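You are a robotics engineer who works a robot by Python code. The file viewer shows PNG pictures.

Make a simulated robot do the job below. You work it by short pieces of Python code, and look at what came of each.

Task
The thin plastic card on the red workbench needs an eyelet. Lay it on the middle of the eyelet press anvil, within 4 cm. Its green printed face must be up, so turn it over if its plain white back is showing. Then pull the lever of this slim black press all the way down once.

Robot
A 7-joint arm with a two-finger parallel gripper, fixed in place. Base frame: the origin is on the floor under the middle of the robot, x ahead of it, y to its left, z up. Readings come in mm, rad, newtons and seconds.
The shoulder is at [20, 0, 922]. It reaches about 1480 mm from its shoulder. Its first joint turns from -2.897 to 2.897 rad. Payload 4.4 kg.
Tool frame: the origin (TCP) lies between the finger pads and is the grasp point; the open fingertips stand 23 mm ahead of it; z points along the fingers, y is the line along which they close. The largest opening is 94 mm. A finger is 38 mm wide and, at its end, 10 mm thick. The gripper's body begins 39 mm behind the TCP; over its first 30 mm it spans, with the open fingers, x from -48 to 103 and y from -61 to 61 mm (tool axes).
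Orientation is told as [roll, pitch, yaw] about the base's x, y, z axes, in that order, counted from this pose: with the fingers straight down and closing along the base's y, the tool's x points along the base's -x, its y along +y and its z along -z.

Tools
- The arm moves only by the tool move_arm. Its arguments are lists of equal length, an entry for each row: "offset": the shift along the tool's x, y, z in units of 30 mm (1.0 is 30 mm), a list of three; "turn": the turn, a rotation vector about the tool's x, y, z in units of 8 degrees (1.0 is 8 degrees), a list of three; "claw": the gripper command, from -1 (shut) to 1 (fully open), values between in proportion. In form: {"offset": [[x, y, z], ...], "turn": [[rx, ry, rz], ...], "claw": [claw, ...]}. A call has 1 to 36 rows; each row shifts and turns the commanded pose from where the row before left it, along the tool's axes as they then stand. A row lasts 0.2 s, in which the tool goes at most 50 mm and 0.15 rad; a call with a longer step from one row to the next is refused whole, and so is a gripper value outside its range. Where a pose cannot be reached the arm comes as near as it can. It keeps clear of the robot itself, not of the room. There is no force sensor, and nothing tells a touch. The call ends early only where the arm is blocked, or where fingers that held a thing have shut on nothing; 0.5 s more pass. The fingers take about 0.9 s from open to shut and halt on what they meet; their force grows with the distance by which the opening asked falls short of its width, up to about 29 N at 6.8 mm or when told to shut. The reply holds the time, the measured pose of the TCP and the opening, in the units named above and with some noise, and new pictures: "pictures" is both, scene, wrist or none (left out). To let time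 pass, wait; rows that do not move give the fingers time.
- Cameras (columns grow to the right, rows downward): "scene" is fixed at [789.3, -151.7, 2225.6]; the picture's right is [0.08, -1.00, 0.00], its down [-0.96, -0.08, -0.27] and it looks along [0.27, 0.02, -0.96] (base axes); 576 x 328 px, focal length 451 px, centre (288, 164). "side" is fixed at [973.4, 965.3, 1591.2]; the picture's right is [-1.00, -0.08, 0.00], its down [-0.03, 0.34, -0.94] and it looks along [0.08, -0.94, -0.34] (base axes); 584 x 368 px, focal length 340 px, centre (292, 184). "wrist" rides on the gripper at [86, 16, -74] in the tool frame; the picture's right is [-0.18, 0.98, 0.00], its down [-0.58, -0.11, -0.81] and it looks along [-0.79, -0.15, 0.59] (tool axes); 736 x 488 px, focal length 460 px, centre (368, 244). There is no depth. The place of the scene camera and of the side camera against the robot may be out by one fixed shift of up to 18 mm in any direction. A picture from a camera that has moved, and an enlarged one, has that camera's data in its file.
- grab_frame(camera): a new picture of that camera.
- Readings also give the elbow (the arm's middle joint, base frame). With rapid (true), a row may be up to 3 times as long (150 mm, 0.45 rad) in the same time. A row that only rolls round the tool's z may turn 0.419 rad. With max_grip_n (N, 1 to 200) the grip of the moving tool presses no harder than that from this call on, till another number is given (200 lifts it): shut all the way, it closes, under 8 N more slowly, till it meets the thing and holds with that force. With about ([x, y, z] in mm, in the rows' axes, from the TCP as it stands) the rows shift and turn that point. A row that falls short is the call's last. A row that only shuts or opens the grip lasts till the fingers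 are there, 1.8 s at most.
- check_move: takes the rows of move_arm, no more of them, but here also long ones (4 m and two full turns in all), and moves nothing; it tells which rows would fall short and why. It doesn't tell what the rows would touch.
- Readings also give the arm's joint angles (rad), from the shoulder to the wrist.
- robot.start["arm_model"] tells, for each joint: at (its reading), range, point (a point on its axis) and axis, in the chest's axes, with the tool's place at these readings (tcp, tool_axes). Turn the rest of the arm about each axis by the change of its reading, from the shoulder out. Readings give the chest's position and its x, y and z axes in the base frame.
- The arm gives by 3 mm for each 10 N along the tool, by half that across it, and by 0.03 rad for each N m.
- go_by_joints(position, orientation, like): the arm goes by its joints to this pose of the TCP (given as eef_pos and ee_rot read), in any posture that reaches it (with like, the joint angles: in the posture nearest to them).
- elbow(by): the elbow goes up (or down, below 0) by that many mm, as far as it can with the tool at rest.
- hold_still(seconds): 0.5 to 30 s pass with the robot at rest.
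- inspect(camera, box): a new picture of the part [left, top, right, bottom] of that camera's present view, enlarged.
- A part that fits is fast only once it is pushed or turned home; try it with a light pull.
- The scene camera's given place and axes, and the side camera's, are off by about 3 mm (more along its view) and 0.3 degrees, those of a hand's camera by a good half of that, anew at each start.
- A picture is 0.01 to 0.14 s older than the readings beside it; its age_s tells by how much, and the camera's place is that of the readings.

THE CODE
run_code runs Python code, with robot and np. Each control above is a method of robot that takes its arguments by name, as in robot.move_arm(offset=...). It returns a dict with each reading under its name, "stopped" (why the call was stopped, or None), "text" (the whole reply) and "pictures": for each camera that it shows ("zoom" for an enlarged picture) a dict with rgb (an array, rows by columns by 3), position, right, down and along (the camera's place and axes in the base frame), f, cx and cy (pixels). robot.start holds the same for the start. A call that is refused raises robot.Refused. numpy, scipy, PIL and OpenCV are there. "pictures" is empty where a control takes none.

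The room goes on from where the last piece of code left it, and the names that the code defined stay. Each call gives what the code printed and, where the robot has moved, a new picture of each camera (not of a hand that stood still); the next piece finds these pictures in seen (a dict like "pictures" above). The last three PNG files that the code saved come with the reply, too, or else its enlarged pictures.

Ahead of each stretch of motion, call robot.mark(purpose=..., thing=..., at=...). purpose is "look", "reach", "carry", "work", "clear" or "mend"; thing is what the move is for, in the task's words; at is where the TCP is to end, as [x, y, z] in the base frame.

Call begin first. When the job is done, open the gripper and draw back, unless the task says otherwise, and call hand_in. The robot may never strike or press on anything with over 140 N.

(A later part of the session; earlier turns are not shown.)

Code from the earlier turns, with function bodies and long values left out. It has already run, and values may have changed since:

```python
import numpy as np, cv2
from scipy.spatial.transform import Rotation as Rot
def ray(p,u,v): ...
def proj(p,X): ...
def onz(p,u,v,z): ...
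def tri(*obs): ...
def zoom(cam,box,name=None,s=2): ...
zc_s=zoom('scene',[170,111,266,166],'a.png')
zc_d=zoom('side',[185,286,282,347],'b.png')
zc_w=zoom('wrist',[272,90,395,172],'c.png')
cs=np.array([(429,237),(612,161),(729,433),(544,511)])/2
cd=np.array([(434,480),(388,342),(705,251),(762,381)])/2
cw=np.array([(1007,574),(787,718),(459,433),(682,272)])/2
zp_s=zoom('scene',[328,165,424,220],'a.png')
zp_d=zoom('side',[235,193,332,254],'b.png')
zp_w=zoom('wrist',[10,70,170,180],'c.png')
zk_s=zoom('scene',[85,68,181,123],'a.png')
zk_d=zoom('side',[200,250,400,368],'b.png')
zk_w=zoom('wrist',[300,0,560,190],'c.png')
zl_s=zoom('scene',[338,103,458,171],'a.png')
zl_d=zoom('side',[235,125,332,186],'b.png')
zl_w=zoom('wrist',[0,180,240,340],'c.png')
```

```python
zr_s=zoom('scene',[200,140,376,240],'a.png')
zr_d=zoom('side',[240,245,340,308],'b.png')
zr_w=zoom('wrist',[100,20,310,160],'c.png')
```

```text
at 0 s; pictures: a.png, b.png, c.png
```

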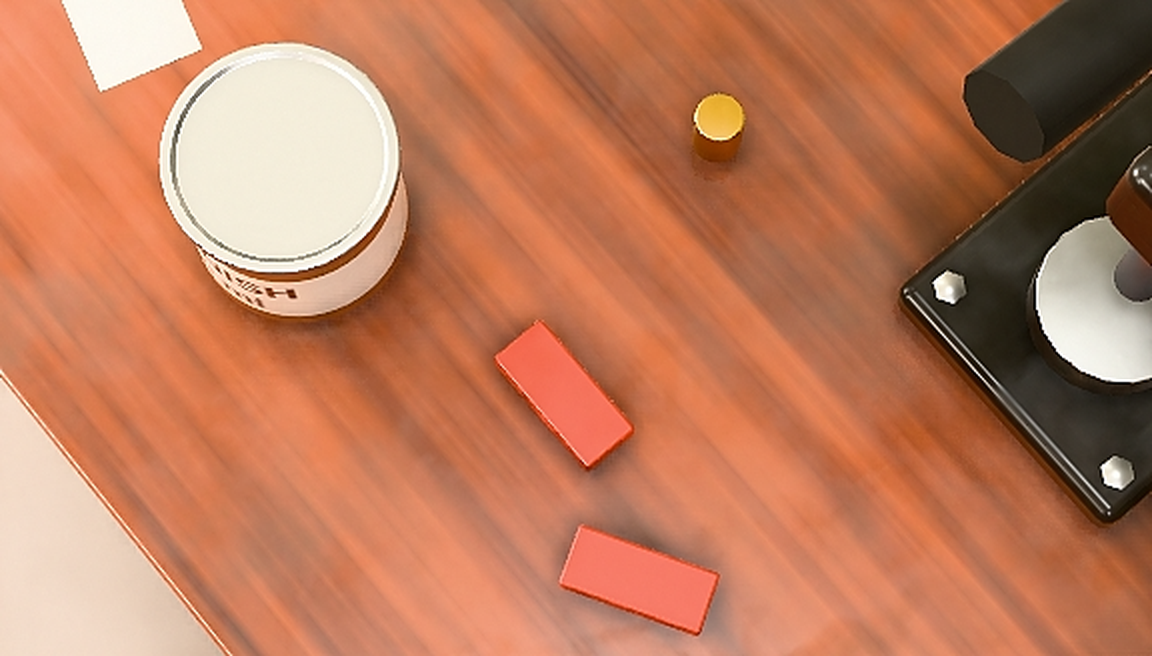

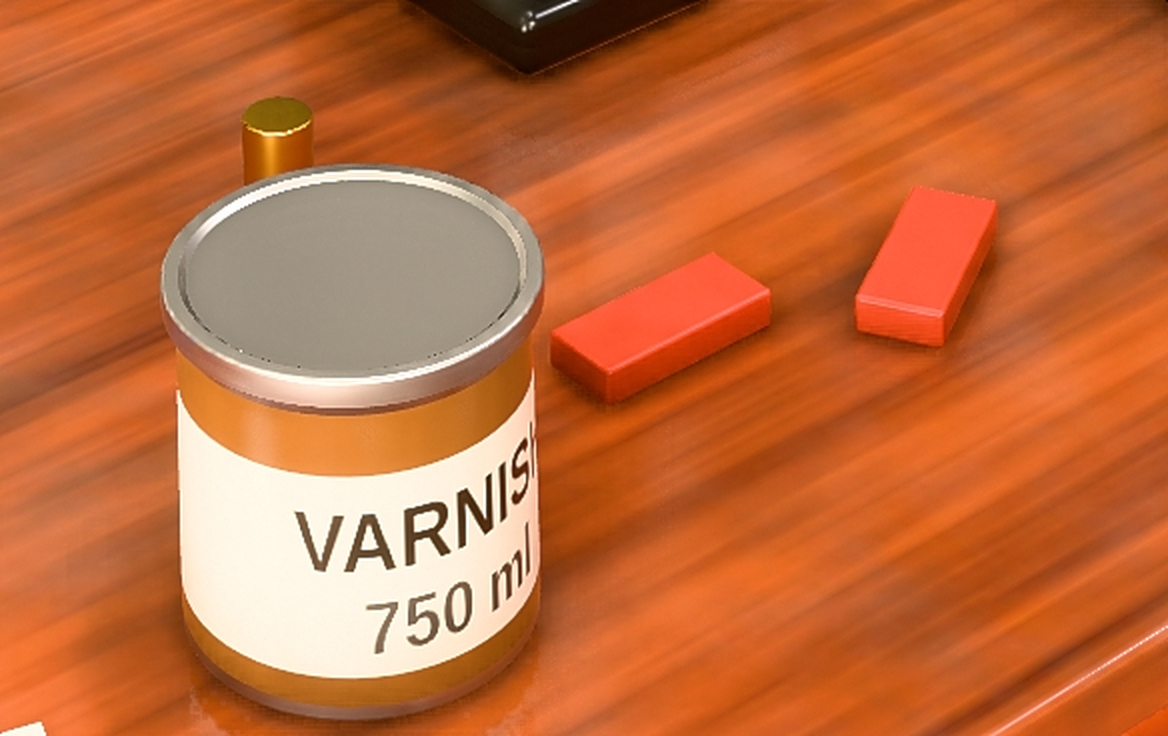

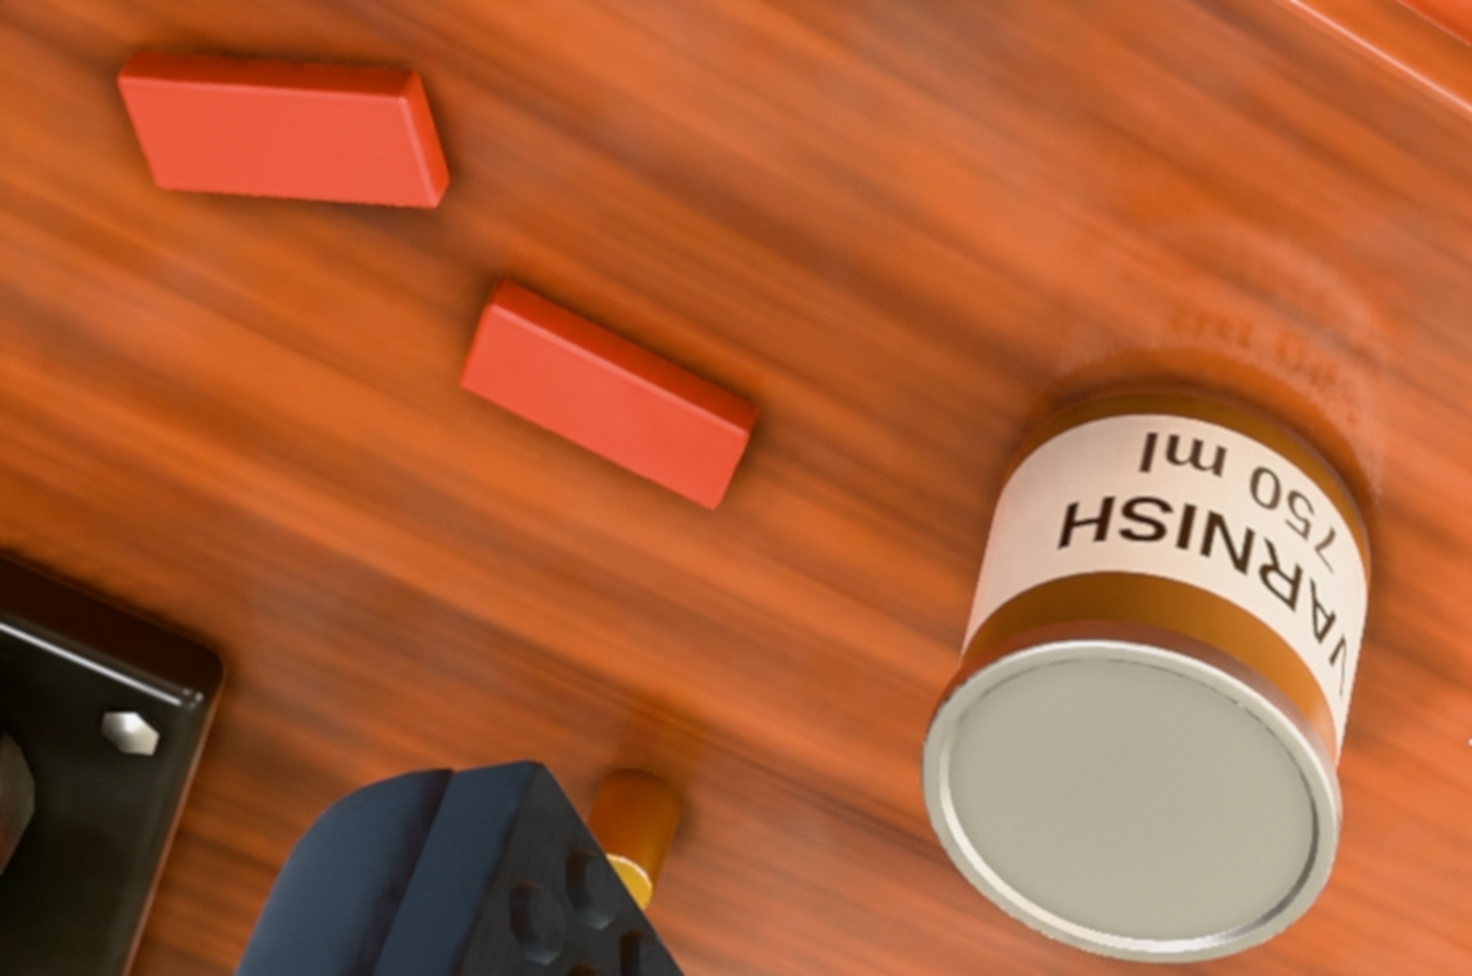

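```python
from scipy.optimize import least_squares
OBS=[] # name, camkey, pic, u,v
def add(n,cam,p,u,v,s=2): OBS.append((n,cam,p,u/s,v/s))
for i,n in enumerate('ABCD'):
    add('c'+n,'s',zc_s,*cs[i],s=1);add('c'+n,'d',zc_d,*cd[i],s=1);add('c'+n,'w',zc_w,*cw[i],s=1)
def add3(n,a,b,c):
    for k,o in zip('sdw',(a,b,c)):
        if o: add(n,k,*o)
add3('F1',(zp_s,207,223),(zp_d,602,601),(zp_w,985,490))
add3('F2',(zp_s,513,561),(zp_d,846,498),(zp_w,405,243))
add3('B1',(zl_s,473,431),(zp_d,306,422),(zp_w,844,950))
add3('anvil',(zp_s,521,246),(zp_d,639,430),(zp_w,619,596))
add3('ramtop',(zl_s,481,590),(zl_d,635,628),(zl_w,143,320))
add3('hend',(zl_s,147,526),(zl_d,741,188),(zl_w,57,790))
add3('corner',(zk_s,424,354),None,(zk_w,1083,774))
for j,(a,b,c) in enumerate(zip([(540,320),(634,429),(590,465),(495,357),(581,524),(719,573),(698,632),(560,583)],[(551,331),(714,252),(770,291),(608,372),(856,297),(915,186),(997,200),(943,312)],[(715,508),(460,384),(493,303),(750,432),(436,208),(158,187),(119,78),(405,97)])):
    add3('r%d'%j,(zr_s,*a),(zr_d,*b),(zr_w,*c))
add3('tin',(zr_s,280,157),(zr_d,353,272),(zr_w,1131,800))
add3('rodtop',(zl_s,861,517),(zl_d,585,541),None)
add3('brass',(zr_s,719,116),(zr_d,278,115),None)
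def corr(p,c,cam):
    q=dict(p)
    B=np.array([p['right'],p['down'],p['along']]).T
    if cam=='w':
        B2=B@Rot.from_rotvec(c[3:6]).as_matrix(); q['position']=p['position']+B@c[:3]
    else:
        B2=Rot.from_rotvec(c[3:6]).as_matrix()@B; q['position']=p['position']+c[:3]
    q['right'],q['down'],q['along']=B2.T
    return q
def BA(common=True,verbose=True,extra=None):
    names=list(dict.fromkeys(o[0] for o in OBS))
    X0=np.array([tri(*[(o[2],o[3],o[4]) for o in OBS if o[0]==n])[0] for n in names])
    def unpack(x):
        C={'s':x[0:6].copy(),'d':x[6:12].copy(),'w':x[12:18].copy()}
        C['s'][:3]+=x[18:21]; C['d'][:3]+=x[18:21] if common else x[21:24]
        return C,dict(zip(names,x[24:].reshape(-1,3)))
    def res(x):
        C,P=unpack(x);r=[]
        for n,cam,p,u,v in OBS:
            q=corr(p,C[cam],cam); dist=(P[n]-q['position'])@q['along']
            r+=list((proj(q,P[n])-[u,v])*dist/p['f']/0.5)
        r+=list(x[0:3]/3)+list(x[3:6]/0.004)+list(x[6:9]/3)+list(x[9:12]/0.004)+list(x[12:15]/1.5)+list(x[15:18]/0.0025)+list(x[18:24]/8)
        if extra: r+=extra(P)
        return np.array(r)
    s=least_squares(res,np.r_[np.zeros(24),X0.ravel()],x_scale=np.r_[np.tile([1,1,1,.001,.001,.001],3),np.ones(6+X0.size)])
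    C,P=unpack(s.x)
    cov=np.linalg.inv(s.jac.T@s.jac); sd=np.sqrt(np.diag(cov))
    if verbose:
        print('cost',s.cost,{k:np.r_[v[:3],np.degrees(v[3:])] for k,v in C.items()})
        for i,n in enumerate(names): print(n,P[n].round(1),sd[24+3*i:27+3*i].round(1))
        print([np.linalg.norm(P['c'+a]-P['c'+b]).round(1) for a,b in ('AB','BC','CD','DA')])
    return C,P
C,P=BA(False);C,P=BA(True)
```

```text
cost 14.707740602988903 {'s': array([-0.166, 13.786, -6.735,  0.223,  0.062,  0.103]), 'd': array([ 4.918, 10.914, -5.722, -0.124, -0.179, -0.01 ]), 'w': array([-0.776,  0.307, -0.23 ,  0.031, -0.042,  0.03 ])}
cA [1263.5  176.2  832.1] [5.5 2.8 6.9]
cB [1289.3  128.9  832.3] [5.7 3.  6.9]
cC [1214.    87.8  832.4] [5.1 3.1 6.9]
cD [1188.3  135.   832. ] [4.9 2.9 6.9]
F1 [1116.6 -282.3  862.1] [4.6 5.6 6.8]
F2 [1034.7 -364.2  861.8] [4.  6.2 6.9]
B1 [1243.6 -409.4  861.2] [5.6 6.7 7. ]
anvil [1110.3 -359.1  889.3] [4.5 6.2 6.6]
ramtop [1110.5 -359.  1129.1] [4.4 6.  4.7]
hend [1066.2 -249.2 1309.1] [4.  5.  3.3]
corner [1357.7  476.8  830.3] [6.3 2.8 7.1]
r0 [1088.7  -90.5  844.3] [4.3 4.2 6.8]
r1 [1040.  -139.1  844.2] [4.  4.5 6.8]
r2 [1021.  -119.5  842.9] [3.8 4.3 6.8]
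r3 [1068.9  -70.7  843.7] [4.1 4.  6.8]
r4 [ 993.  -118.1  843.8] [3.6 4.3 6.8]
r5 [ 975.  -184.1  843.9] [3.6 4.8 6.8]
r6 [ 947.3 -176.1  844.7] [3.4 4.7 6.8]
r7 [ 964.8 -110.3  844.4] [3.5 4.3 6.8]
tin [1131.8   28.5  942.9] [4.5 3.3 5.9]
rodtop [1138.6 -458.  1128.6] [4.7 6.8 4.9]
brass [1188.3 -168.   870.6] [5.  4.7 6.7]
[np.float64(53.9), np.float64(85.8), np.float64(53.8), np.float64(85.7)]
cost 13.895266202296499 {'s': array([ 1.084, 13.699, -6.227,  0.223,  0.1  ,  0.144]), 'd': array([ 4.739, 12.674, -6.279, -0.137, -0.162,  0.039]), 'w': array([-0.443,  0.157, -0.133,  0.057, -0.006, -0.003])}
cA [1264.2  176.8  830.5] [3.2 2.5 3.9]
cB [1290.1  129.5  830.7] [3.3 2.5 4. ]
cC [1214.7   88.3  830.9] [3.1 2.5 3.9]
cD [1189.   135.6  830.4] [3.  2.4 3.9]
F1 [1117.4 -282.3  860.8] [3.  3.5 4.2]
F2 [1035.6 -364.4  860.6] [2.9 3.8 4.3]
B1 [1244.7 -409.5  859.8] [3.6 4.1 4.5]
anvil [1111.3 -359.2  888. ] [3.1 3.8 4.1]
ramtop [1111.5 -359.1 1128.2] [2.8 3.4 3.1]
hend [1067.2 -249.3 1308.4] [2.5 2.8 2.4]
corner [1358.3  477.9  828.6] [3.7 2.6 4.3]
r0 [1089.3  -90.4  842.9] [2.8 2.8 4. ]
r1 [1040.7 -139.1  842.8] [2.7 2.9 4. ]
r2 [1021.6 -119.4  841.6] [2.7 2.9 4. ]
r3 [1069.5  -70.5  842.3] [2.8 2.8 3.9]
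r4 [ 993.6 -118.1  842.5] [2.6 2.9 3.9]
r5 [ 975.6 -184.1  842.6] [2.6 3.1 4. ]
r6 [ 947.8 -176.1  843.4] [2.6 3.  4. ]
r7 [ 965.4 -110.3  843.1] [2.6 2.8 3.9]
tin [1132.5   28.9  941.6] [2.8 2.5 3.4]
rodtop [1139.7 -458.2 1127.7] [3.  3.9 3.3]
brass [1189.2 -167.9  869.3] [3.1 3.1 4. ]
[np.float64(54.0), np.float64(85.9), np.float64(53.8), np.float64(85.8)]
at 0 s; pictures: none, as the robot has not moved
```

```python
zb_s=zoom('scene',[0,195,230,328],'a.png')
zb_d=zoom('side',[250,80,520,260],'b.png')
zb2_s=zoom('scene',[300,130,576,328],'c.png')
def cp(p,cam): return corr(p,C[cam],cam)
zb=830
# bench edge
E=[onz(cp(zk_s,'s'),424/2,354/2,zb),onz(cp(zk_s,'s'),668/2,655/2,zb),onz(cp(zr_s,'s'),0,372/2,zb),onz(cp(zr_s,'s'),232/2,655/2,zb),onz(cp(zk_w,'w'),0,107/2,zb),onz(cp(zk_w,'w'),500/2,416/2,zb),onz(cp(zk_w,'w'),1000/2,724/2,zb),onz(cp(zk_d,'d'),170/2,731/2,zb),onz(cp(zk_d,'d'),800/2,343/2,zb)]
e_=np.array([1,1,0])/2**.5; m_=np.array([-1,1,0])/2**.5; z_=np.array([0,0,1.])
def em(X): return np.array([X@e_,X@m_,X[2]])
def W(e,m,z): return e*e_+m*m_+z*z_
for X in E: print(X,em(X))
for n in P: print(n,em(P[n]))
```

```text
[1357.634  477.261  830.   ] [1297.467 -622.517  830.   ]
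[1274.343  393.767  830.   ] [1179.532 -622.661  830.   ]
[1045.364  166.058  830.   ] [ 856.605 -621.763  830.   ]
[920.76   39.796 830.   ] [ 679.216 -622.936  830.   ]
[990.678 112.457 830.   ] [ 780.034 -620.996  830.   ]
[1136.844  257.637  830.   ] [ 986.047 -621.694  830.   ]
[1322.16  442.25  830.  ] [1247.626 -622.191  830.   ]
[1201.683  319.672  830.   ] [1075.761 -623.676  830.   ]
[910.033  32.409 830.   ] [ 666.408 -620.574  830.   ]
cA [1018.958 -768.87   830.484]
cB [1003.846 -820.67   830.718]
cC [ 921.377 -796.502  830.901]
cD [ 936.602 -744.88   830.439]
F1 [ 590.514 -989.78   860.761]
F2 [ 474.604 -989.902  860.552]
B1 [  590.559 -1169.727   859.848]
anvil [  531.764 -1039.809   888.04 ]
ramtop [  532.032 -1039.926  1128.169]
hend [ 578.338 -930.863 1308.367]
corner [1298.42  -622.561  828.61 ]
r0 [ 706.366 -834.175  842.875]
r1 [ 637.529 -834.178  842.787]
r2 [ 637.906 -806.828  841.571]
r3 [ 706.411 -806.091  842.322]
r4 [ 619.098 -786.048  842.486]
r5 [ 559.69  -820.046  842.58 ]
r6 [ 545.692 -794.758  843.356]
r7 [ 604.645 -760.592  843.07 ]
tin [ 821.21  -780.405  941.584]
rodtop [  481.945 -1129.881  1127.708]
brass [ 722.202 -959.586  869.254]
at 0 s; pictures: a.png, b.png, c.png
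```

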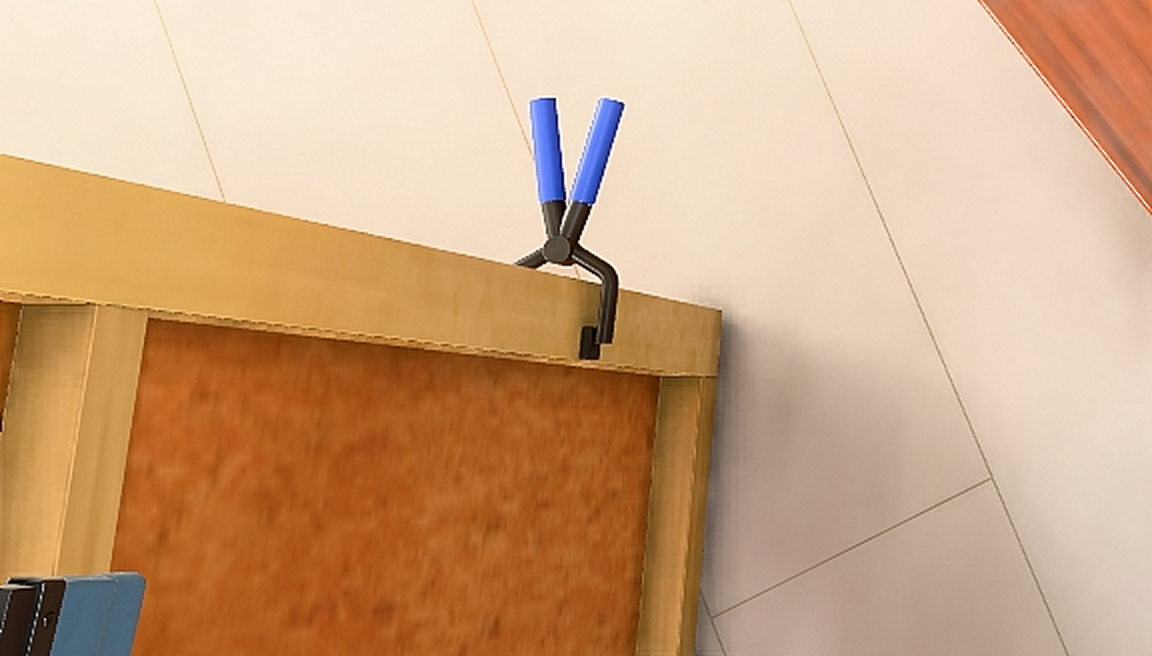

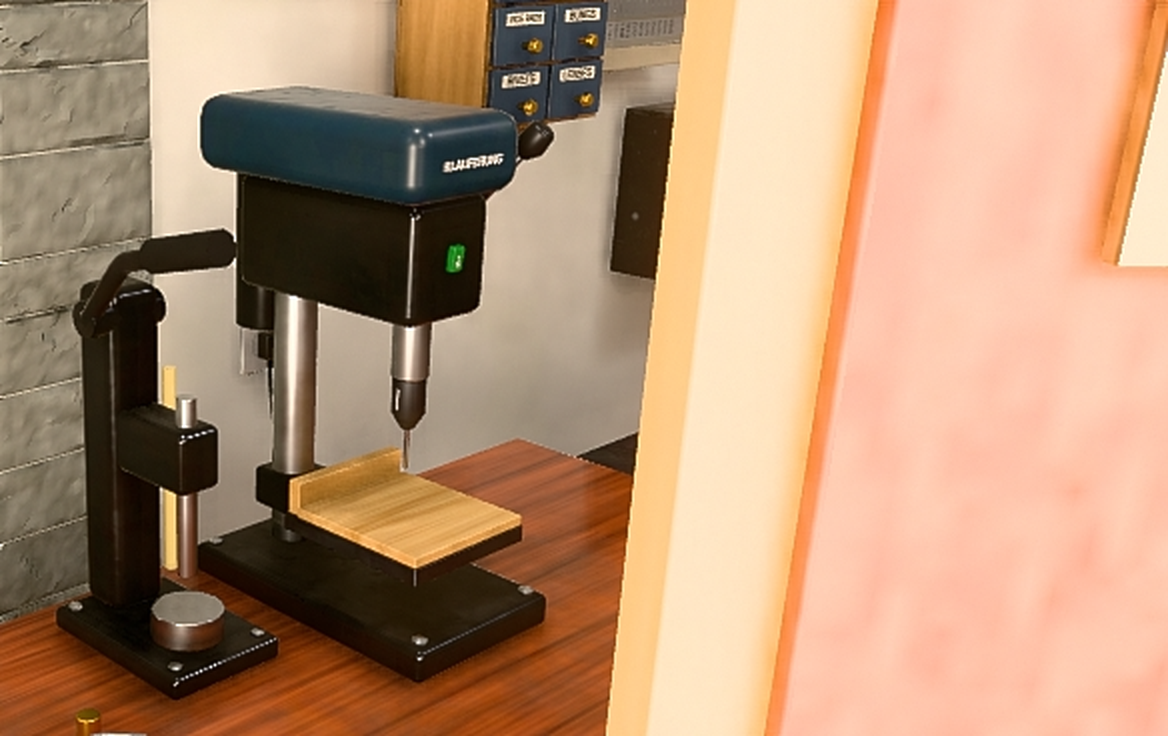

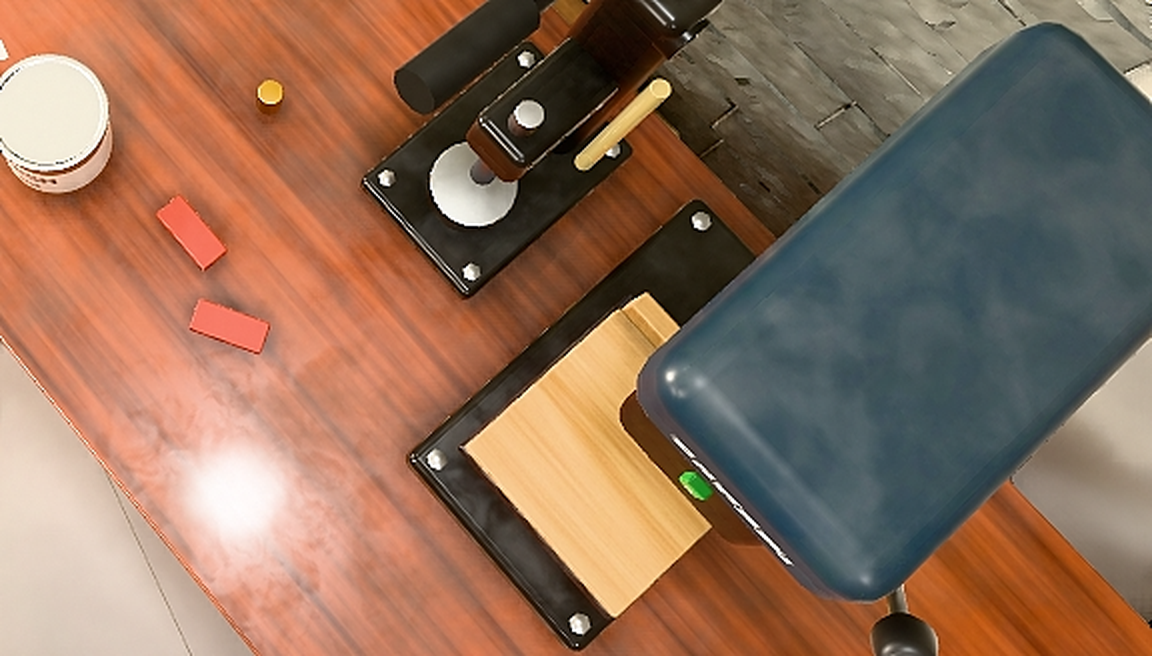

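```python
AM=robot.start['arm_model']; CH=np.array([0,0,922.])
def fk(q):
    R=np.eye(3);t=np.zeros(3);pts=[]
    for i in range(7):
        a=np.array(AM['axis'][i]);a=a/np.linalg.norm(a);p=np.array(AM['point'][i])
        pts.append(R@p+t+CH)
        Ri=Rot.from_rotvec(a*(q[i]-AM['at'][i])).as_matrix()
        t=t+R@(p-Ri@p);R=R@Ri
    return R@np.array(AM['tcp'])+t+CH,R@np.array(AM['tool_axes']).T,np.array(pts)
R0=np.diag([-1.,1,-1])
def pose(r): return np.array(r['eef_pos'],float),Rot.from_euler('xyz',r['ee_rot']).as_matrix()@R0
def rpy(R): return Rot.from_matrix(R@R0.T).as_euler('xyz')
def ik(p,R,q0):
    def f(q):
        a,b,_=fk(q); return np.r_[(a-p),300*Rot.from_matrix(b@R.T).as_rotvec(),3*(q-q0)]
    return least_squares(f,q0).x
def Rxz(x,z):
    z=np.array(z,float);z/=np.linalg.norm(z);x=np.array(x,float);x=x-z*(x@z);x/=np.linalg.norm(x)
    return np.array([x,np.cross(z,x),z]).T
def az(d): return np.array([np.cos(np.radians(d)),np.sin(np.radians(d)),0])
def rv(a,deg): return Rot.from_rotvec(np.array(a,float)*np.radians(deg)).as_matrix()
def slerp(Ra,Rb,t): return Ra@Rot.from_rotvec(t*Rot.from_matrix(Ra.T@Rb).as_rotvec()).as_matrix()
def rows(p0,Rs,poses):
    off=[];tr=[]
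    for p,R in poses:
        off.append((Rs.T@(p-p0)/30).tolist());tr.append((np.degrees(Rot.from_matrix(Rs.T@R).as_rotvec())/8).tolist());p0,Rs=p,R
    return off,tr
def simulate(q,keys,n=8):
    q=np.array(q);p,R,_=fk(q)
    for nm,p1,R1 in keys:
        for t in np.linspace(0,1,n+1)[1:]:
            q=ik(p+(p1-p)*t,slerp(R,R1,t),q)
        print(nm,np.degrees(q).round(0),'wrist',fk(q)[2][5].round(0),'elbow',fk(q)[2][3].round(0));p,R=p1,R1
    return q
tl=np.radians(12)
zpl=-m_*np.cos(tl)-z_*np.sin(tl)
keys=[('hover',W(984,-787,930),Rxz(az(118.7),-z_)),('touch',W(984,-787,853),Rxz(az(118.7),-z_)),('drag',W(960,-649,853),Rxz(e_,-z_)),('up',W(960,-600,900),Rxz(e_,-z_-0.5*m_)),('pre',W(960,-540,830),Rxz(e_,-m_)),('pinch',W(960,-590,830),Rxz(e_,-m_)),('lift',W(930,-570,950),Rxz(e_,-m_)),
('mid',W(750,-600,1000),Rxz(-z_,-m_)),('mid2',W(532,-800,980),Rxz(-e_,zpl)),('place',W(532,-975,897),Rxz(-e_,zpl))]
simulate(AM['at'],keys)
p0,Rs=pose(robot.start)
off,tr=rows(p0,Rs,[(k[1],k[2]) for k in keys])
print(robot.check_move(offset=off,turn=tr,claw=[0]*len(off))['text'])
for n,a,b in [('drill base bolt',(436,459),(419,640)),('drill table corner',(463,447),(417,563)),('drill base back bolt',(701,221),(217,540)),('green',(695,486),(457,258))]:
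    X,e=tri((cp(zb2_s,'s'),a[0]/2,a[1]/2),(cp(zb_d,'d'),b[0]/2,b[1]/2));print(n,em(X),e)
print('stud foot',onz(cp(zb_s,'s'),722/2,310/2,0),onz(cp(zb_s,'s'),695/2,650/2,0))
```

```text
hover [-6. 64. -4. 43.  0. 77. 68.] wrist [1252.  139. 1107.] elbow [ 637.   70. 1197.]
touch [-6. 65. -2. 45.  0. 72. 68.] wrist [1252.  139. 1030.] elbow [ 647.   71. 1172.]
drag [-11.  51.   3.  64.   0.  61. 146.] wrist [1138.  220. 1030.] elbow [ 578.  110. 1288.]
up [-17.  43.   7.  73. -32.  49. 171.] wrist [1047.  311. 1058.] elbow [ 518.  150. 1351.]
pre [ -25.   44.   20.   75. -106.   77.  231.] wrist [936. 422. 830.] elbow [ 529.  235. 1267.]
pinch [ -22.   46.   20.   72. -107.   75.  230.] wrist [971. 387. 830.] elbow [ 547.  214. 1257.]
lift [ -23.   37.   19.   79. -106.   74.  226.] wrist [936. 380. 950.] elbow [ 488.  194. 1346.]
mid [ -16.   25.   16.   99. -113.   72.  144.] wrist [ 829.  231. 1000.] elbow [ 410.  111. 1448.]
mid2 [   5.   25.   11.  106. -126.   51.   59.] wrist [ 819.  -67. 1017.] elbow [ 396.  -32. 1476.]
place [  12.   39.    9.   91. -132.   46.   60.] wrist [ 943. -191.  934.] elbow [ 507. -101. 1373.]
would fall short: row 5, 6, 7, 8 (row 5: joint 4, 7 at its end (1 is at the shoulder); short by 65.0 mm and 0.785 rad; another posture of the arm reaches the last pose)
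drill base bolt [ 373.518 -849.511  872.06 ] [0.2, 0.2]
drill table corner [ 371.422 -860.483  956.902] [0.3, 0.3]
drill base back bolt [  372.537 -1178.361   872.47 ] [0.6, 0.6]
green [ 281.793 -905.853 1258.005] [0.4, 0.4]
stud foot [877.776 565.997   0.   ] [564.351 539.013   0.   ]
at 0 s; pictures: scene, wrist, side
```

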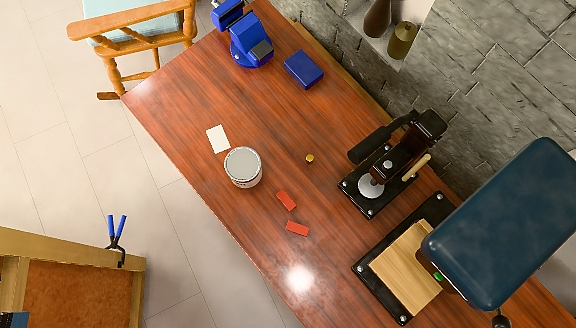

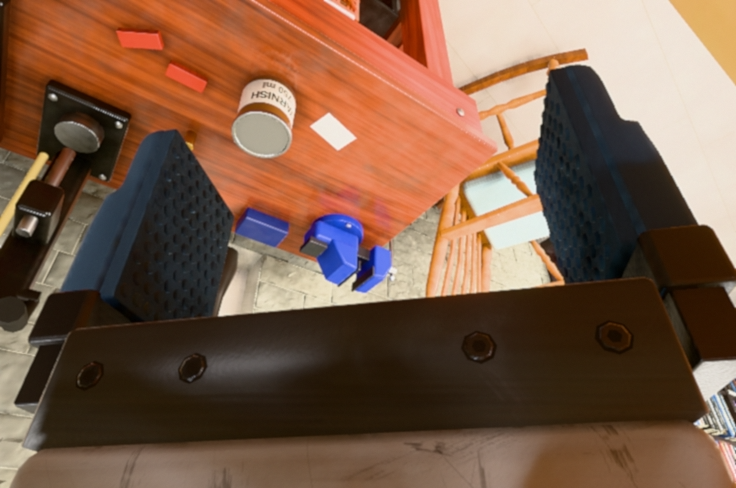

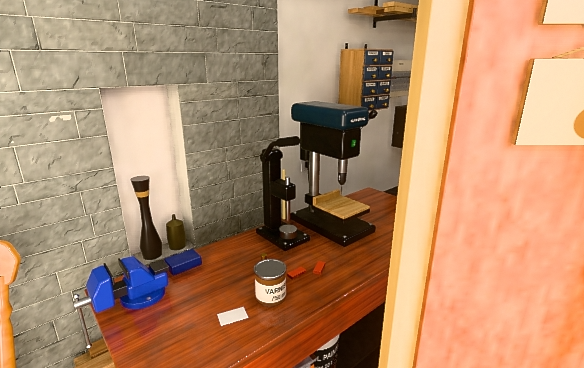

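```python
def claw_of(mm): return float(np.clip(2*mm/94.-1,-1,1))
def bez(pts,t):
    pts=[np.array(p,float) for p in pts]
    while len(pts)>1: pts=[a+(b-a)*t for a,b in zip(pts[:-1],pts[1:])]
    return pts[0]
def timed(fn,vmax=42.,wmax=0.125,ramp=3,nmin=2):
    ts=np.linspace(0,1,301);ps=[fn(t) for t in ts]
    ds=[max(np.linalg.norm(b[0]-a[0])/vmax,Rot.from_matrix(a[1].T@b[1]).magnitude()/wmax,1e-9) for a,b in zip(ps[:-1],ps[1:])]
    s=np.r_[0,np.cumsum(ds)];n=nmin
    while True:
        w=np.array([min(1,(i+.7)/ramp,(n-i-.4)/ramp) for i in range(n)])
        if w.sum()>=s[-1]:break
        n+=1
    tt=np.interp(np.cumsum(w)/w.sum()*s[-1],s,ts)
    return [fn(t) for t in tt],tt
CMD={'p':np.array([704.4,308.5,1529.]),'R':R0.copy(),'c':1.0}
LOG=[]
def go(poses,claws=None,pictures='none',**kw):
    off,tr=rows(CMD['p'],CMD['R'],poses)
    if claws is None: claws=[CMD['c']]*len(off)
    r=robot.move_arm(offset=off,turn=tr,claw=[float(c) for c in claws],**kw)
    CMD.update(p=poses[-1][0].copy(),R=poses[-1][1].copy(),c=float(claws[-1]))
    p,R=pose(r);LOG.append(r)
    print('rows',len(off),'stopped',r['stopped'],'t',r['time'],'em',em(p),'err(em)',em(p-CMD['p']),'rot err deg(em)',em(np.degrees(Rot.from_matrix(R@CMD['R'].T).as_rotvec())),'open',r['opening'],'q',np.degrees(r['joint angles']).round(0))
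    return r
def chk(poses):
    off,tr=rows(CMD['p'],CMD['R'],poses)
    t=robot.check_move(offset=off,turn=tr,claw=[CMD['c']]*len(off))['text'];print(len(off),t);return t
cc=np.mean([P['c'+k] for k in 'ABCD'],0); la=P['cA']+P['cB']-P['cC']-P['cD'];la[2]=0;la/=np.linalg.norm(la)
print(em(cc),np.degrees(np.arctan2(la[1],la[0])))
ph=cc+13*la;ph[2]=885;Rh=Rxz(az(148.7),-z_)
pa,Ra=CMD['p'],CMD['R']
poses,tt=timed(lambda t:(bez([pa,ph+[0,0,170],ph],t),slerp(Ra,Rh,min(1,t*1.2))))
t=chk(poses)
if 'would fall short' not in t:
    robot.mark(purpose='reach',thing='thin plastic card',at=ph.tolist())
    r=go(poses,np.interp(np.arange(len(poses)),[4,len(poses)-6],[1,claw_of(32)]))
    print(r['text'])
```

```text
[ 970.196 -782.73   830.636] 28.71261701257896
24 every row is in reach
rows 24 stopped None t 5.3 em [ 986.414 -785.313  886.8  ] err(em) [3.74  1.063 1.8  ] rot err deg(em) [ 0.096 -0.153 -0.041] open 32.3 q [-7. 63.  0. 42.  0. 74. 38.]
time: 5.3
eef_pos: [1252.8, 142.2, 886.8]
ee_rot: [0.003, 0.001, -0.547]
opening: 32.3
joint angles: [-0.115, 1.103, 0.005, 0.733, 0.002, 1.3, 0.66]
elbow: [640.2, 73.2, 1182.6]
joints allow a turn about the tool's z of: [2.269, -3.665]
chest position: [-0.4, 1.0, 922.5]
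chest axes: [[1.0, 0.0, 0.0], [0.0, 1.0, 0.0], [0.0, 0.0, 1.0]]
at 5 s; pictures: scene, wrist, side
```

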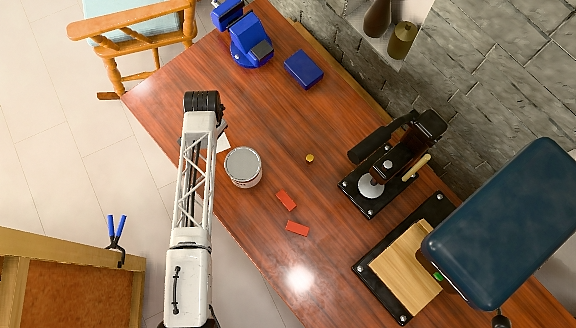

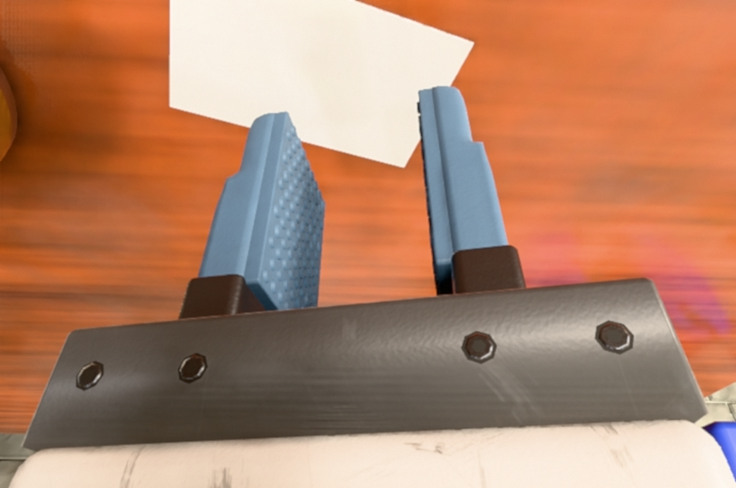

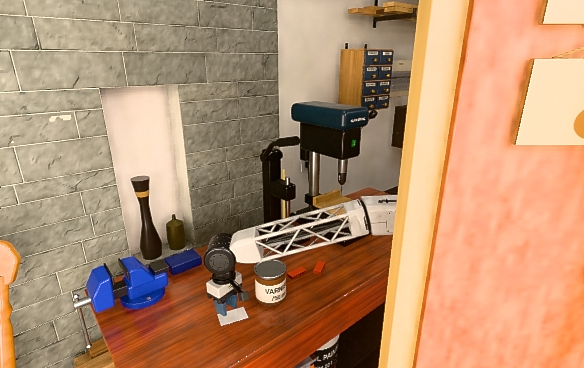

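```python
g=robot.grab_frame(camera='wrist');print(g['text']);w1=g['pictures']['wrist']
print({a:b for a,b in w1.items() if a!='rgb'})
def refine_edge(img,a,b,ch=2,hw=5):
    from scipy.ndimage import map_coordinates
    a=np.array(a,float);b=np.array(b,float);d=(b-a)/np.linalg.norm(b-a);n=np.array([-d[1],d[0]]);I=img[...,ch].astype(float) if np.isscalar(ch) else img.astype(float)@np.array(ch);pts=[]
    for t in np.linspace(.04,.96,40):
        c=a+(b-a)*t;s=np.linspace(-hw,hw,8*hw+1);q=c+s[:,None]*n
        v=map_coordinates(I,[q[:,1]-.5,q[:,0]-.5],order=1,mode='nearest');gr=np.abs(np.diff(v));gr=np.maximum(gr-.3*gr.max(),0)
        pts.append(c+n*(gr@((s[1:]+s[:-1])/2))/gr.sum())
    l=cv2.fitLine(np.array(pts,np.float32),cv2.DIST_HUBER,0,.01,.01).ravel()
    return np.cross([l[2],l[3],1],[l[2]+l[0],l[3]+l[1],1]).astype(float)
def isect(l1,l2): x=np.cross(l1,l2);return x[:2]/x[2]
im=w1['rgb']
lDA=refine_edge(im,(362,2),(474,42));lAB1=refine_edge(im,(474,42),(452,82));lAB2=refine_edge(im,(418,144),(405,167));lBC1=refine_edge(im,(405,167),(305,141));lBC2=refine_edge(im,(245,126),(170,106));lCD=refine_edge(im,(170,106),(169,3))
A1,B1,C1=isect(lDA,lAB1),isect(lAB2,lBC1),isect(lBC2,lCD);print(A1,B1,C1)
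for n,x in zip('ABC',(A1,B1,C1)): add('c'+n,'w',w1,*x,s=1)
flat=lambda P:[(P['c'+k][2]-P['cA'][2])/0.2 for k in 'BCD']+[(P['F1'][2]-P['F2'][2])/.4,(P['F1'][2]-P['B1'][2])/.4]
C,P=BA(True,extra=flat)
zg=zoom('side',[160,228,300,332],'a.png')
zg2=zoom('side',[182,270,279,331],'b.png')
```

```text
taken
{'position': array([1187.9,  201. ,  961.8]), 'right': array([0.667, 0.745, 0.002]), 'down': array([ 0.44 , -0.396,  0.806]), 'along': array([ 0.601, -0.537, -0.591]), 'f': 459.9, 'cx': 368.0, 'cy': 244.0, 'age_s': 0.09}
[475.174  42.466] [404.203 168.191] [169.253 107.066]
cost 16.100047138750412 {'s': array([ 0.091, 12.74 , -5.923,  0.19 ,  0.053,  0.097]), 'd': array([ 4.905, 10.368, -6.7  , -0.243, -0.227, -0.024]), 'w': array([-1.151, -0.197, -0.618, -0.074, -0.11 , -0.047])}
cA [1263.7  174.3  833.4] [1.4 1.4 1.8]
cB [1289.8  126.9  833.4] [1.4 1.5 1.8]
cC [1214.5   85.7  833.4] [1.3 1.5 1.8]
cD [1188.6  133.1  833.3] [1.4 1.5 1.8]
F1 [1116.9 -284.1  863.9] [1.4 1.7 2.1]
F2 [1035.  -365.9  863.9] [1.3 1.8 2.1]
B1 [1243.6 -411.   863.8] [1.5 1.8 2.1]
anvil [1110.5 -360.8  891.4] [1.4 1.7 2.1]
ramtop [1110.6 -360.5 1131. ] [1.4 1.7 1.9]
hend [1066.3 -250.7 1310.6] [1.4 1.6 1.7]
corner [1358.2  474.8  830.9] [2.  1.7 2.5]
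r0 [1089.   -92.4  845.7] [1.3 1.5 2. ]
r1 [1040.3 -141.   845.7] [1.3 1.5 2. ]
r2 [1021.3 -121.4  844.4] [1.3 1.5 2. ]
r3 [1069.2  -72.6  845.1] [1.3 1.5 2. ]
r4 [ 993.4 -120.   845.3] [1.3 1.5 2. ]
r5 [ 975.4 -185.9  845.5] [1.3 1.6 2. ]
r6 [ 947.6 -177.9  846.2] [1.3 1.6 2. ]
r7 [ 965.2 -112.2  845.8] [1.3 1.5 2. ]
tin [1132.1   26.7  944. ] [1.3 1.4 1.8]
rodtop [1138.6 -459.3 1130.8] [1.5 1.8 2. ]
brass [1188.6 -169.9  872.3] [1.4 1.6 2. ]
[np.float64(54.1), np.float64(85.7), np.float64(54.0), np.float64(85.6)]
at 5 s; pictures: a.png, b.png
```

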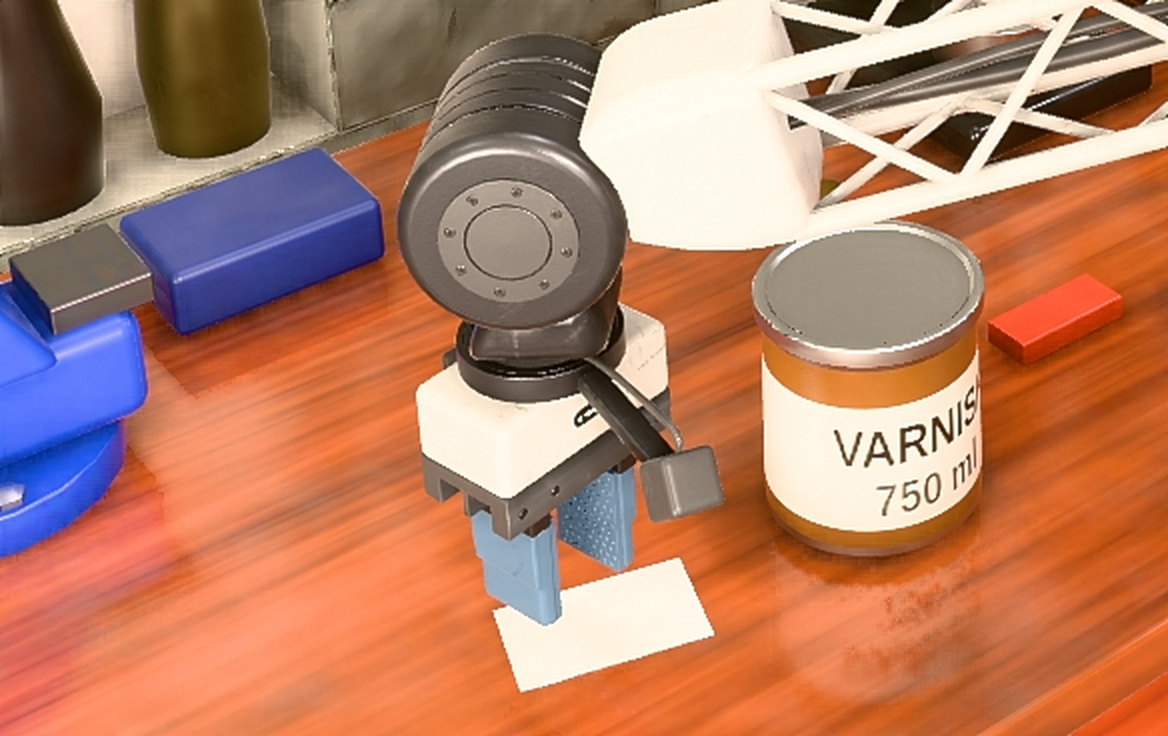

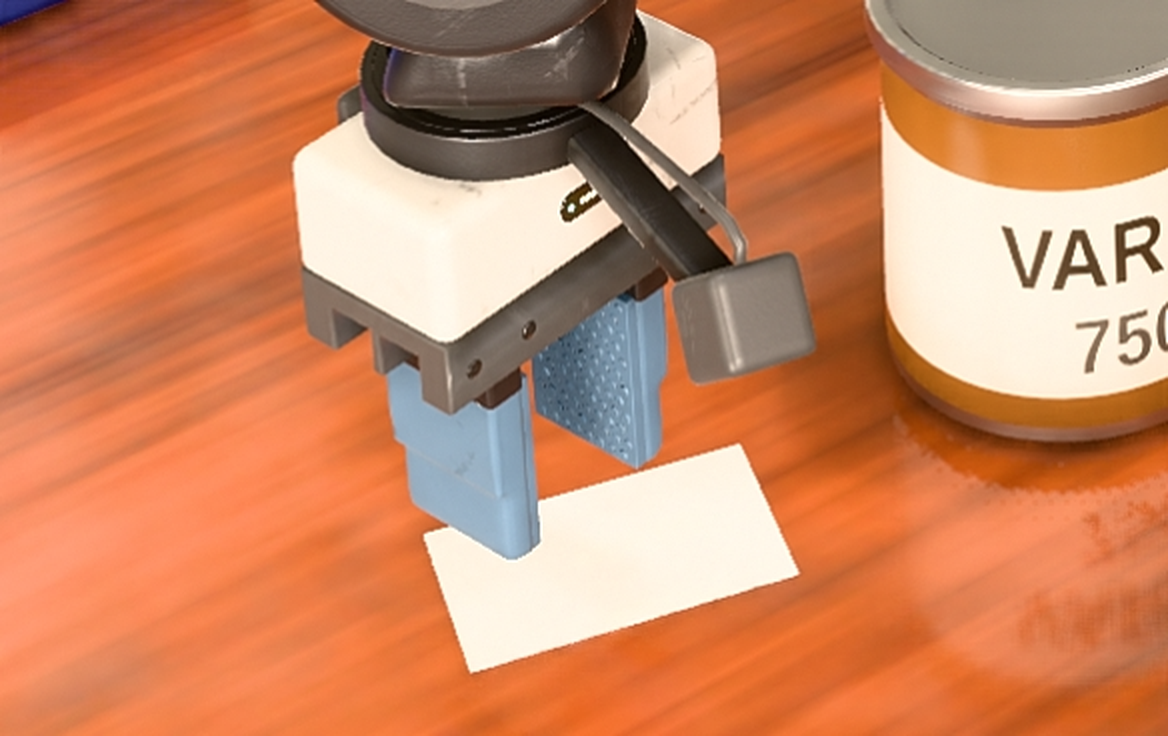

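```python
p,R=pose(r);CMD.update(p=p,R=R)
cc=np.mean([P['c'+k] for k in 'ABCD'],0); la=P['cA']+P['cB']-P['cC']-P['cD'];la[2]=0;la/=np.linalg.norm(la)
pt=cc+11*la;pt[2]=833.4+23-2.5;Rt=Rxz(az(140),-z_)
pa,Ra=CMD['p'],CMD['R']
poses=[(pa+(pt-pa)*np.array([min(1,t*1.25)]*2+[t]),slerp(Ra,Rt,min(1,t*1.25))) for t in (.15,.4,.62,.78,.88,.95,1)]
robot.mark(purpose='reach',thing='thin plastic card',at=pt.tolist())
r=go(poses,[claw_of(18)]*len(poses))
print(r['eef_pos'],pt)
zg2=zoom('side',[182,276,279,337],'b.png')
```

```text
rows 7 stopped None t 7.2 em [ 976.514 -787.576  853.8  ] err(em) [-2.185 -0.191 -0.1  ] rot err deg(em) [-0.171 -0.015  0.122] open 18.2 q [-6. 63.  2. 44. -0. 72. 46.]
[1247.4, 133.6, 853.8] [1248.81  135.28  853.9 ]
at 7 s; pictures: scene, wrist, side, b.png
```

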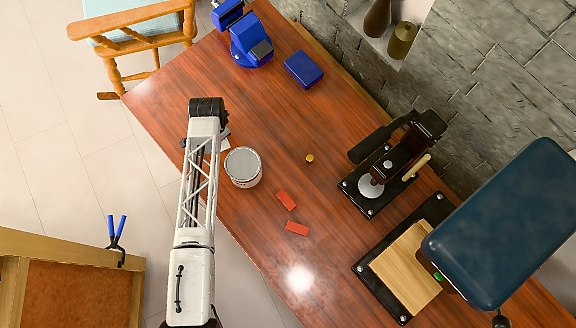

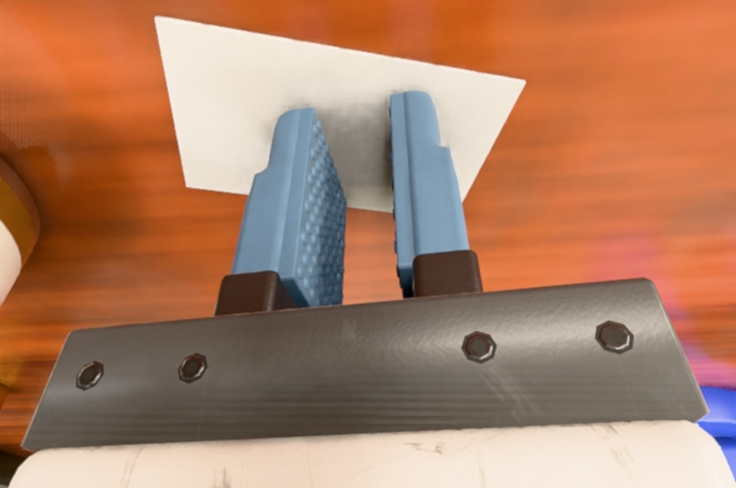

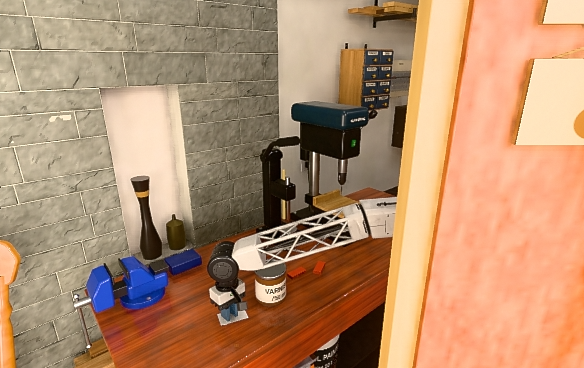

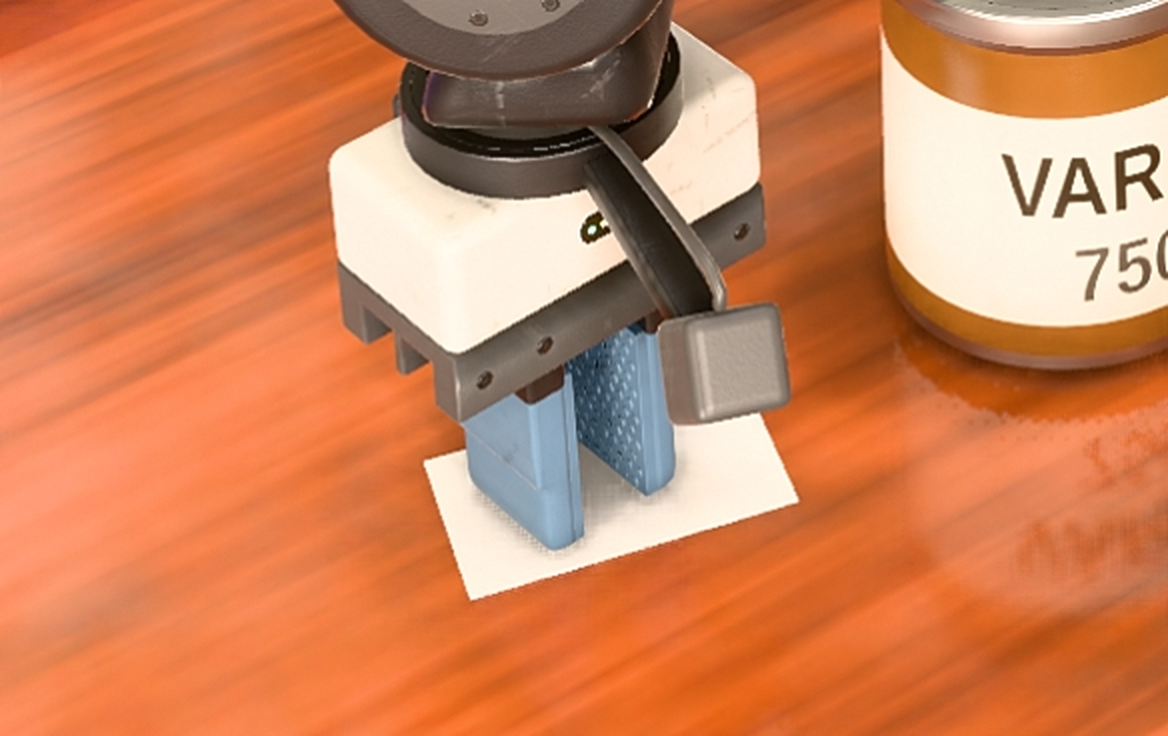

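```python
g=robot.grab_frame(camera='wrist');w2=g['pictures']['wrist'];print(g.keys())
im=w2['rgb']
lDA=refine_edge(im,(155,16),(526,81));lAB=refine_edge(im,(526,81),(464,199));lBC=refine_edge(im,(186,187),(244,194),hw=3);lCD=refine_edge(im,(186,187),(155,16))
A2,C2,D2=isect(lDA,lAB),isect(lBC,lCD),isect(lCD,lDA);print(A2,C2,D2)
for z in (829,830,831,832,833,834):
    a,c,d=[onz(cp(w2,'w'),*x,z) for x in (A2,C2,D2)]
    a1,b1,c1=[onz(cp(w1,'w'),*x,z) for x in (A1,B1,C1)]
    print(z,a,c,np.linalg.norm(a-d).round(2),np.linalg.norm(c-d).round(2),'|',a1,c1,np.linalg.norm(b1-c1).round(2),np.linalg.norm(a1-b1).round(2))
print([robot.grab_frame(camera='wrist')['pictures']['wrist']['position'] for i in range(4)])
zt=zoom('wrist',[260,50,470,190],'a.png')
p,R=pose(r)
for y in (-9.1,9.1): print(2*proj(cp(zt,'w'),p+R@[19,y,23]),2*proj(zt,p+R@[19,y,23]),2*proj(cp(zg2,'d'),p+R@[19,y,23]))
```

```text
dict_keys(['stopped', 'text', 'taken', 'pictures'])
[527.53   80.372] [186.111 187.348] [153.42  14.66]
829 [1264.382  171.873  829.   ] [1214.019   79.753  829.   ] 88.43 56.38 | [1266.101  173.393  829.   ] [1215.688   81.541  829.   ] 88.69 56.32
830 [1263.643  172.152  830.   ] [1213.783   80.951  830.   ] 87.55 55.82 | [1265.504  173.597  830.   ] [1215.47    82.436  830.   ] 88.03 55.9
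831 [1262.905  172.432  831.   ] [1213.548   82.149  831.   ] 86.66 55.26 | [1264.906  173.801  831.   ] [1215.252   83.331  831.   ] 87.36 55.47
832 [1262.167  172.711  832.   ] [1213.312   83.348  832.   ] 85.78 54.7 | [1264.309  174.005  832.   ] [1215.034   84.225  832.   ] 86.69 55.05
833 [1261.429  172.99   833.   ] [1213.077   84.546  833.   ] 84.9 54.13 | [1263.712  174.21   833.   ] [1214.815   85.12   833.   ] 86.02 54.63
834 [1260.691  173.269  834.   ] [1212.841   85.745  834.   ] 84.02 53.57 | [1263.115  174.414  834.   ] [1214.597   86.015  834.   ] 85.36 54.2
[array([1191.7,  200.1,  929. ]), array([1191.7,  200.1,  929. ]), array([1191.7,  200.1,  929. ]), array([1191.7,  200.1,  929. ])]
[471.438 282.199] [430.586 275.574] [648.689 515.997]
[976.012 200.918] [936.859 193.556] [590.761 552.162]
at 7 s; pictures: a.png
```

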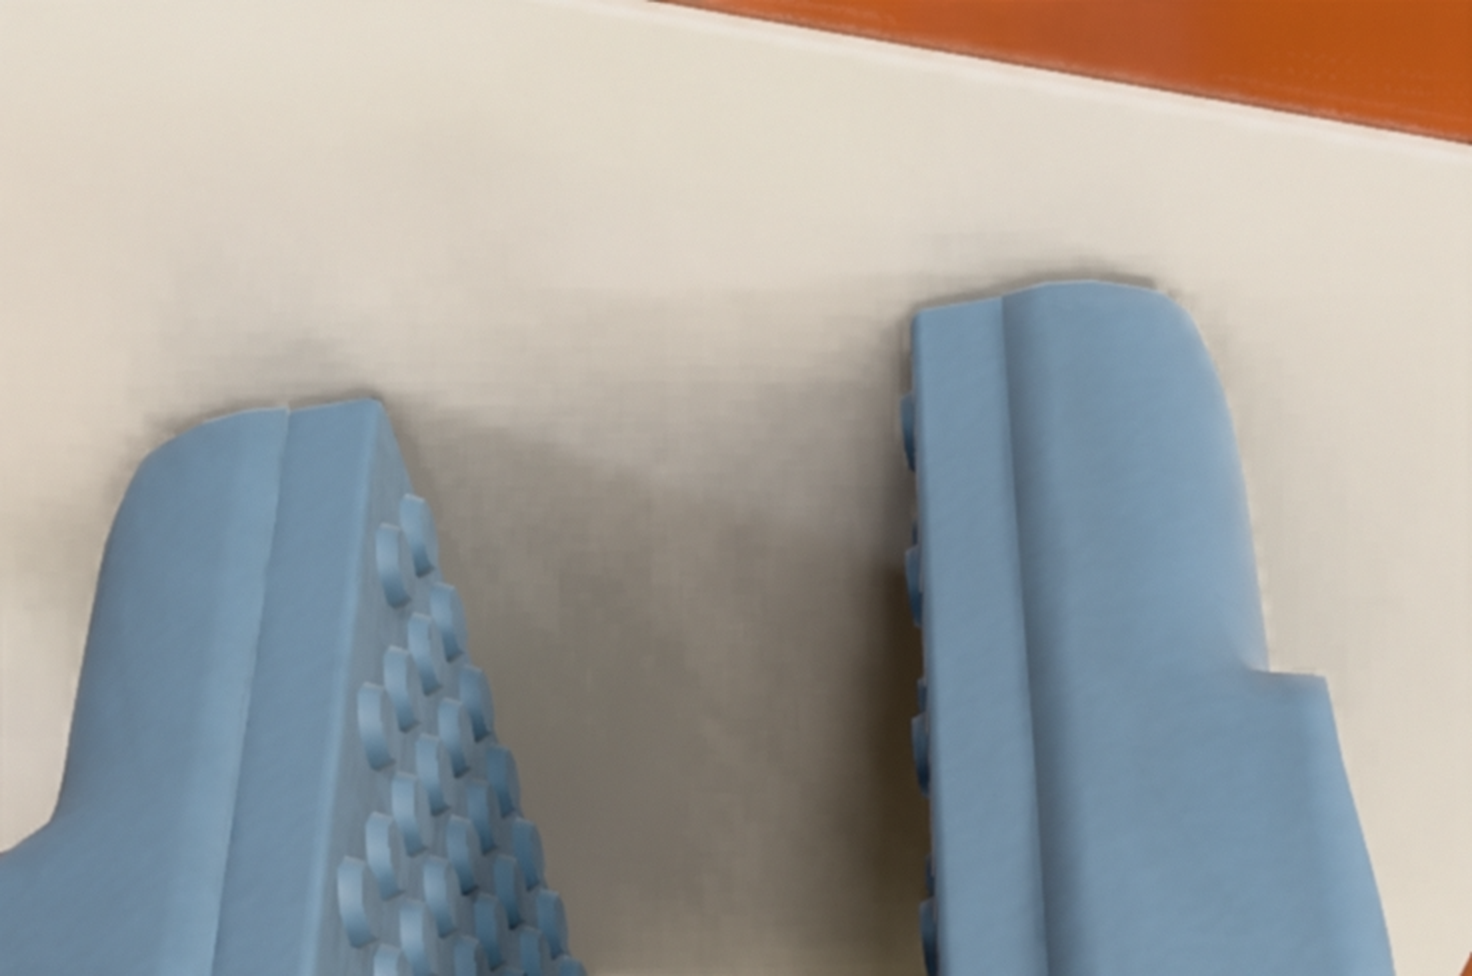

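```python
p,R=pose(r)
for a,b in (((378,400),(645,495)),((917,312),(583,535))):
    X,e=tri((cp(zt,'w'),a[0]/2,a[1]/2),(cp(zg2,'d'),b[0]/2,b[1]/2));print(R.T@(X-p),X,e)
for rr in (robot.start,*LOG): print(fk(rr['joint angles'])[0],rr['eef_pos'])
pa,Ra=CMD['p'],CMD['R']
robot.mark(purpose='reach',thing='thin plastic card',at=(pa-2.5*z_).tolist())
r=go([(pa-1.5*z_,Ra),(pa-2.5*z_,Ra)])
g=robot.grab_frame(camera='wrist');w3=g['pictures']['wrist'];im=w3['rgb']
lDA=refine_edge(im,(155,16),(526,81));lAB=refine_edge(im,(526,81),(464,199));lBC=refine_edge(im,(186,187),(244,194),hw=6);lCD=refine_edge(im,(186,187),(155,16))
print(isect(lDA,lAB),isect(lBC,lCD),isect(lCD,lDA),w3['position'])
```

```text
[ 13.613 -13.287  22.825] [1228.486  132.088  830.934] [1.2, 1.2]
[13.661  6.7   23.148] [1241.265  147.456  830.611] [0.9, 0.9]
[ 704.618  309.076 1528.352] [704.4, 308.4, 1528.7]
[1252.19   142.729  885.233] [1252.8, 142.2, 886.8]
[1247.478  132.633  852.146] [1247.4, 133.6, 853.8]
rows 2 stopped None t 7.7 em [ 976.373 -787.858  854.   ] err(em) [-2.327 -0.474  2.6  ] rot err deg(em) [-0.171 -0.015  0.122] open 18.2 q [-6. 63.  2. 44. -0. 72. 46.]
[527.761  80.44 ] [186.053 187.861] [153.462  14.806] [1191.8  200.6  929.1]
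at 8 s; pictures: scene, wrist, side
```

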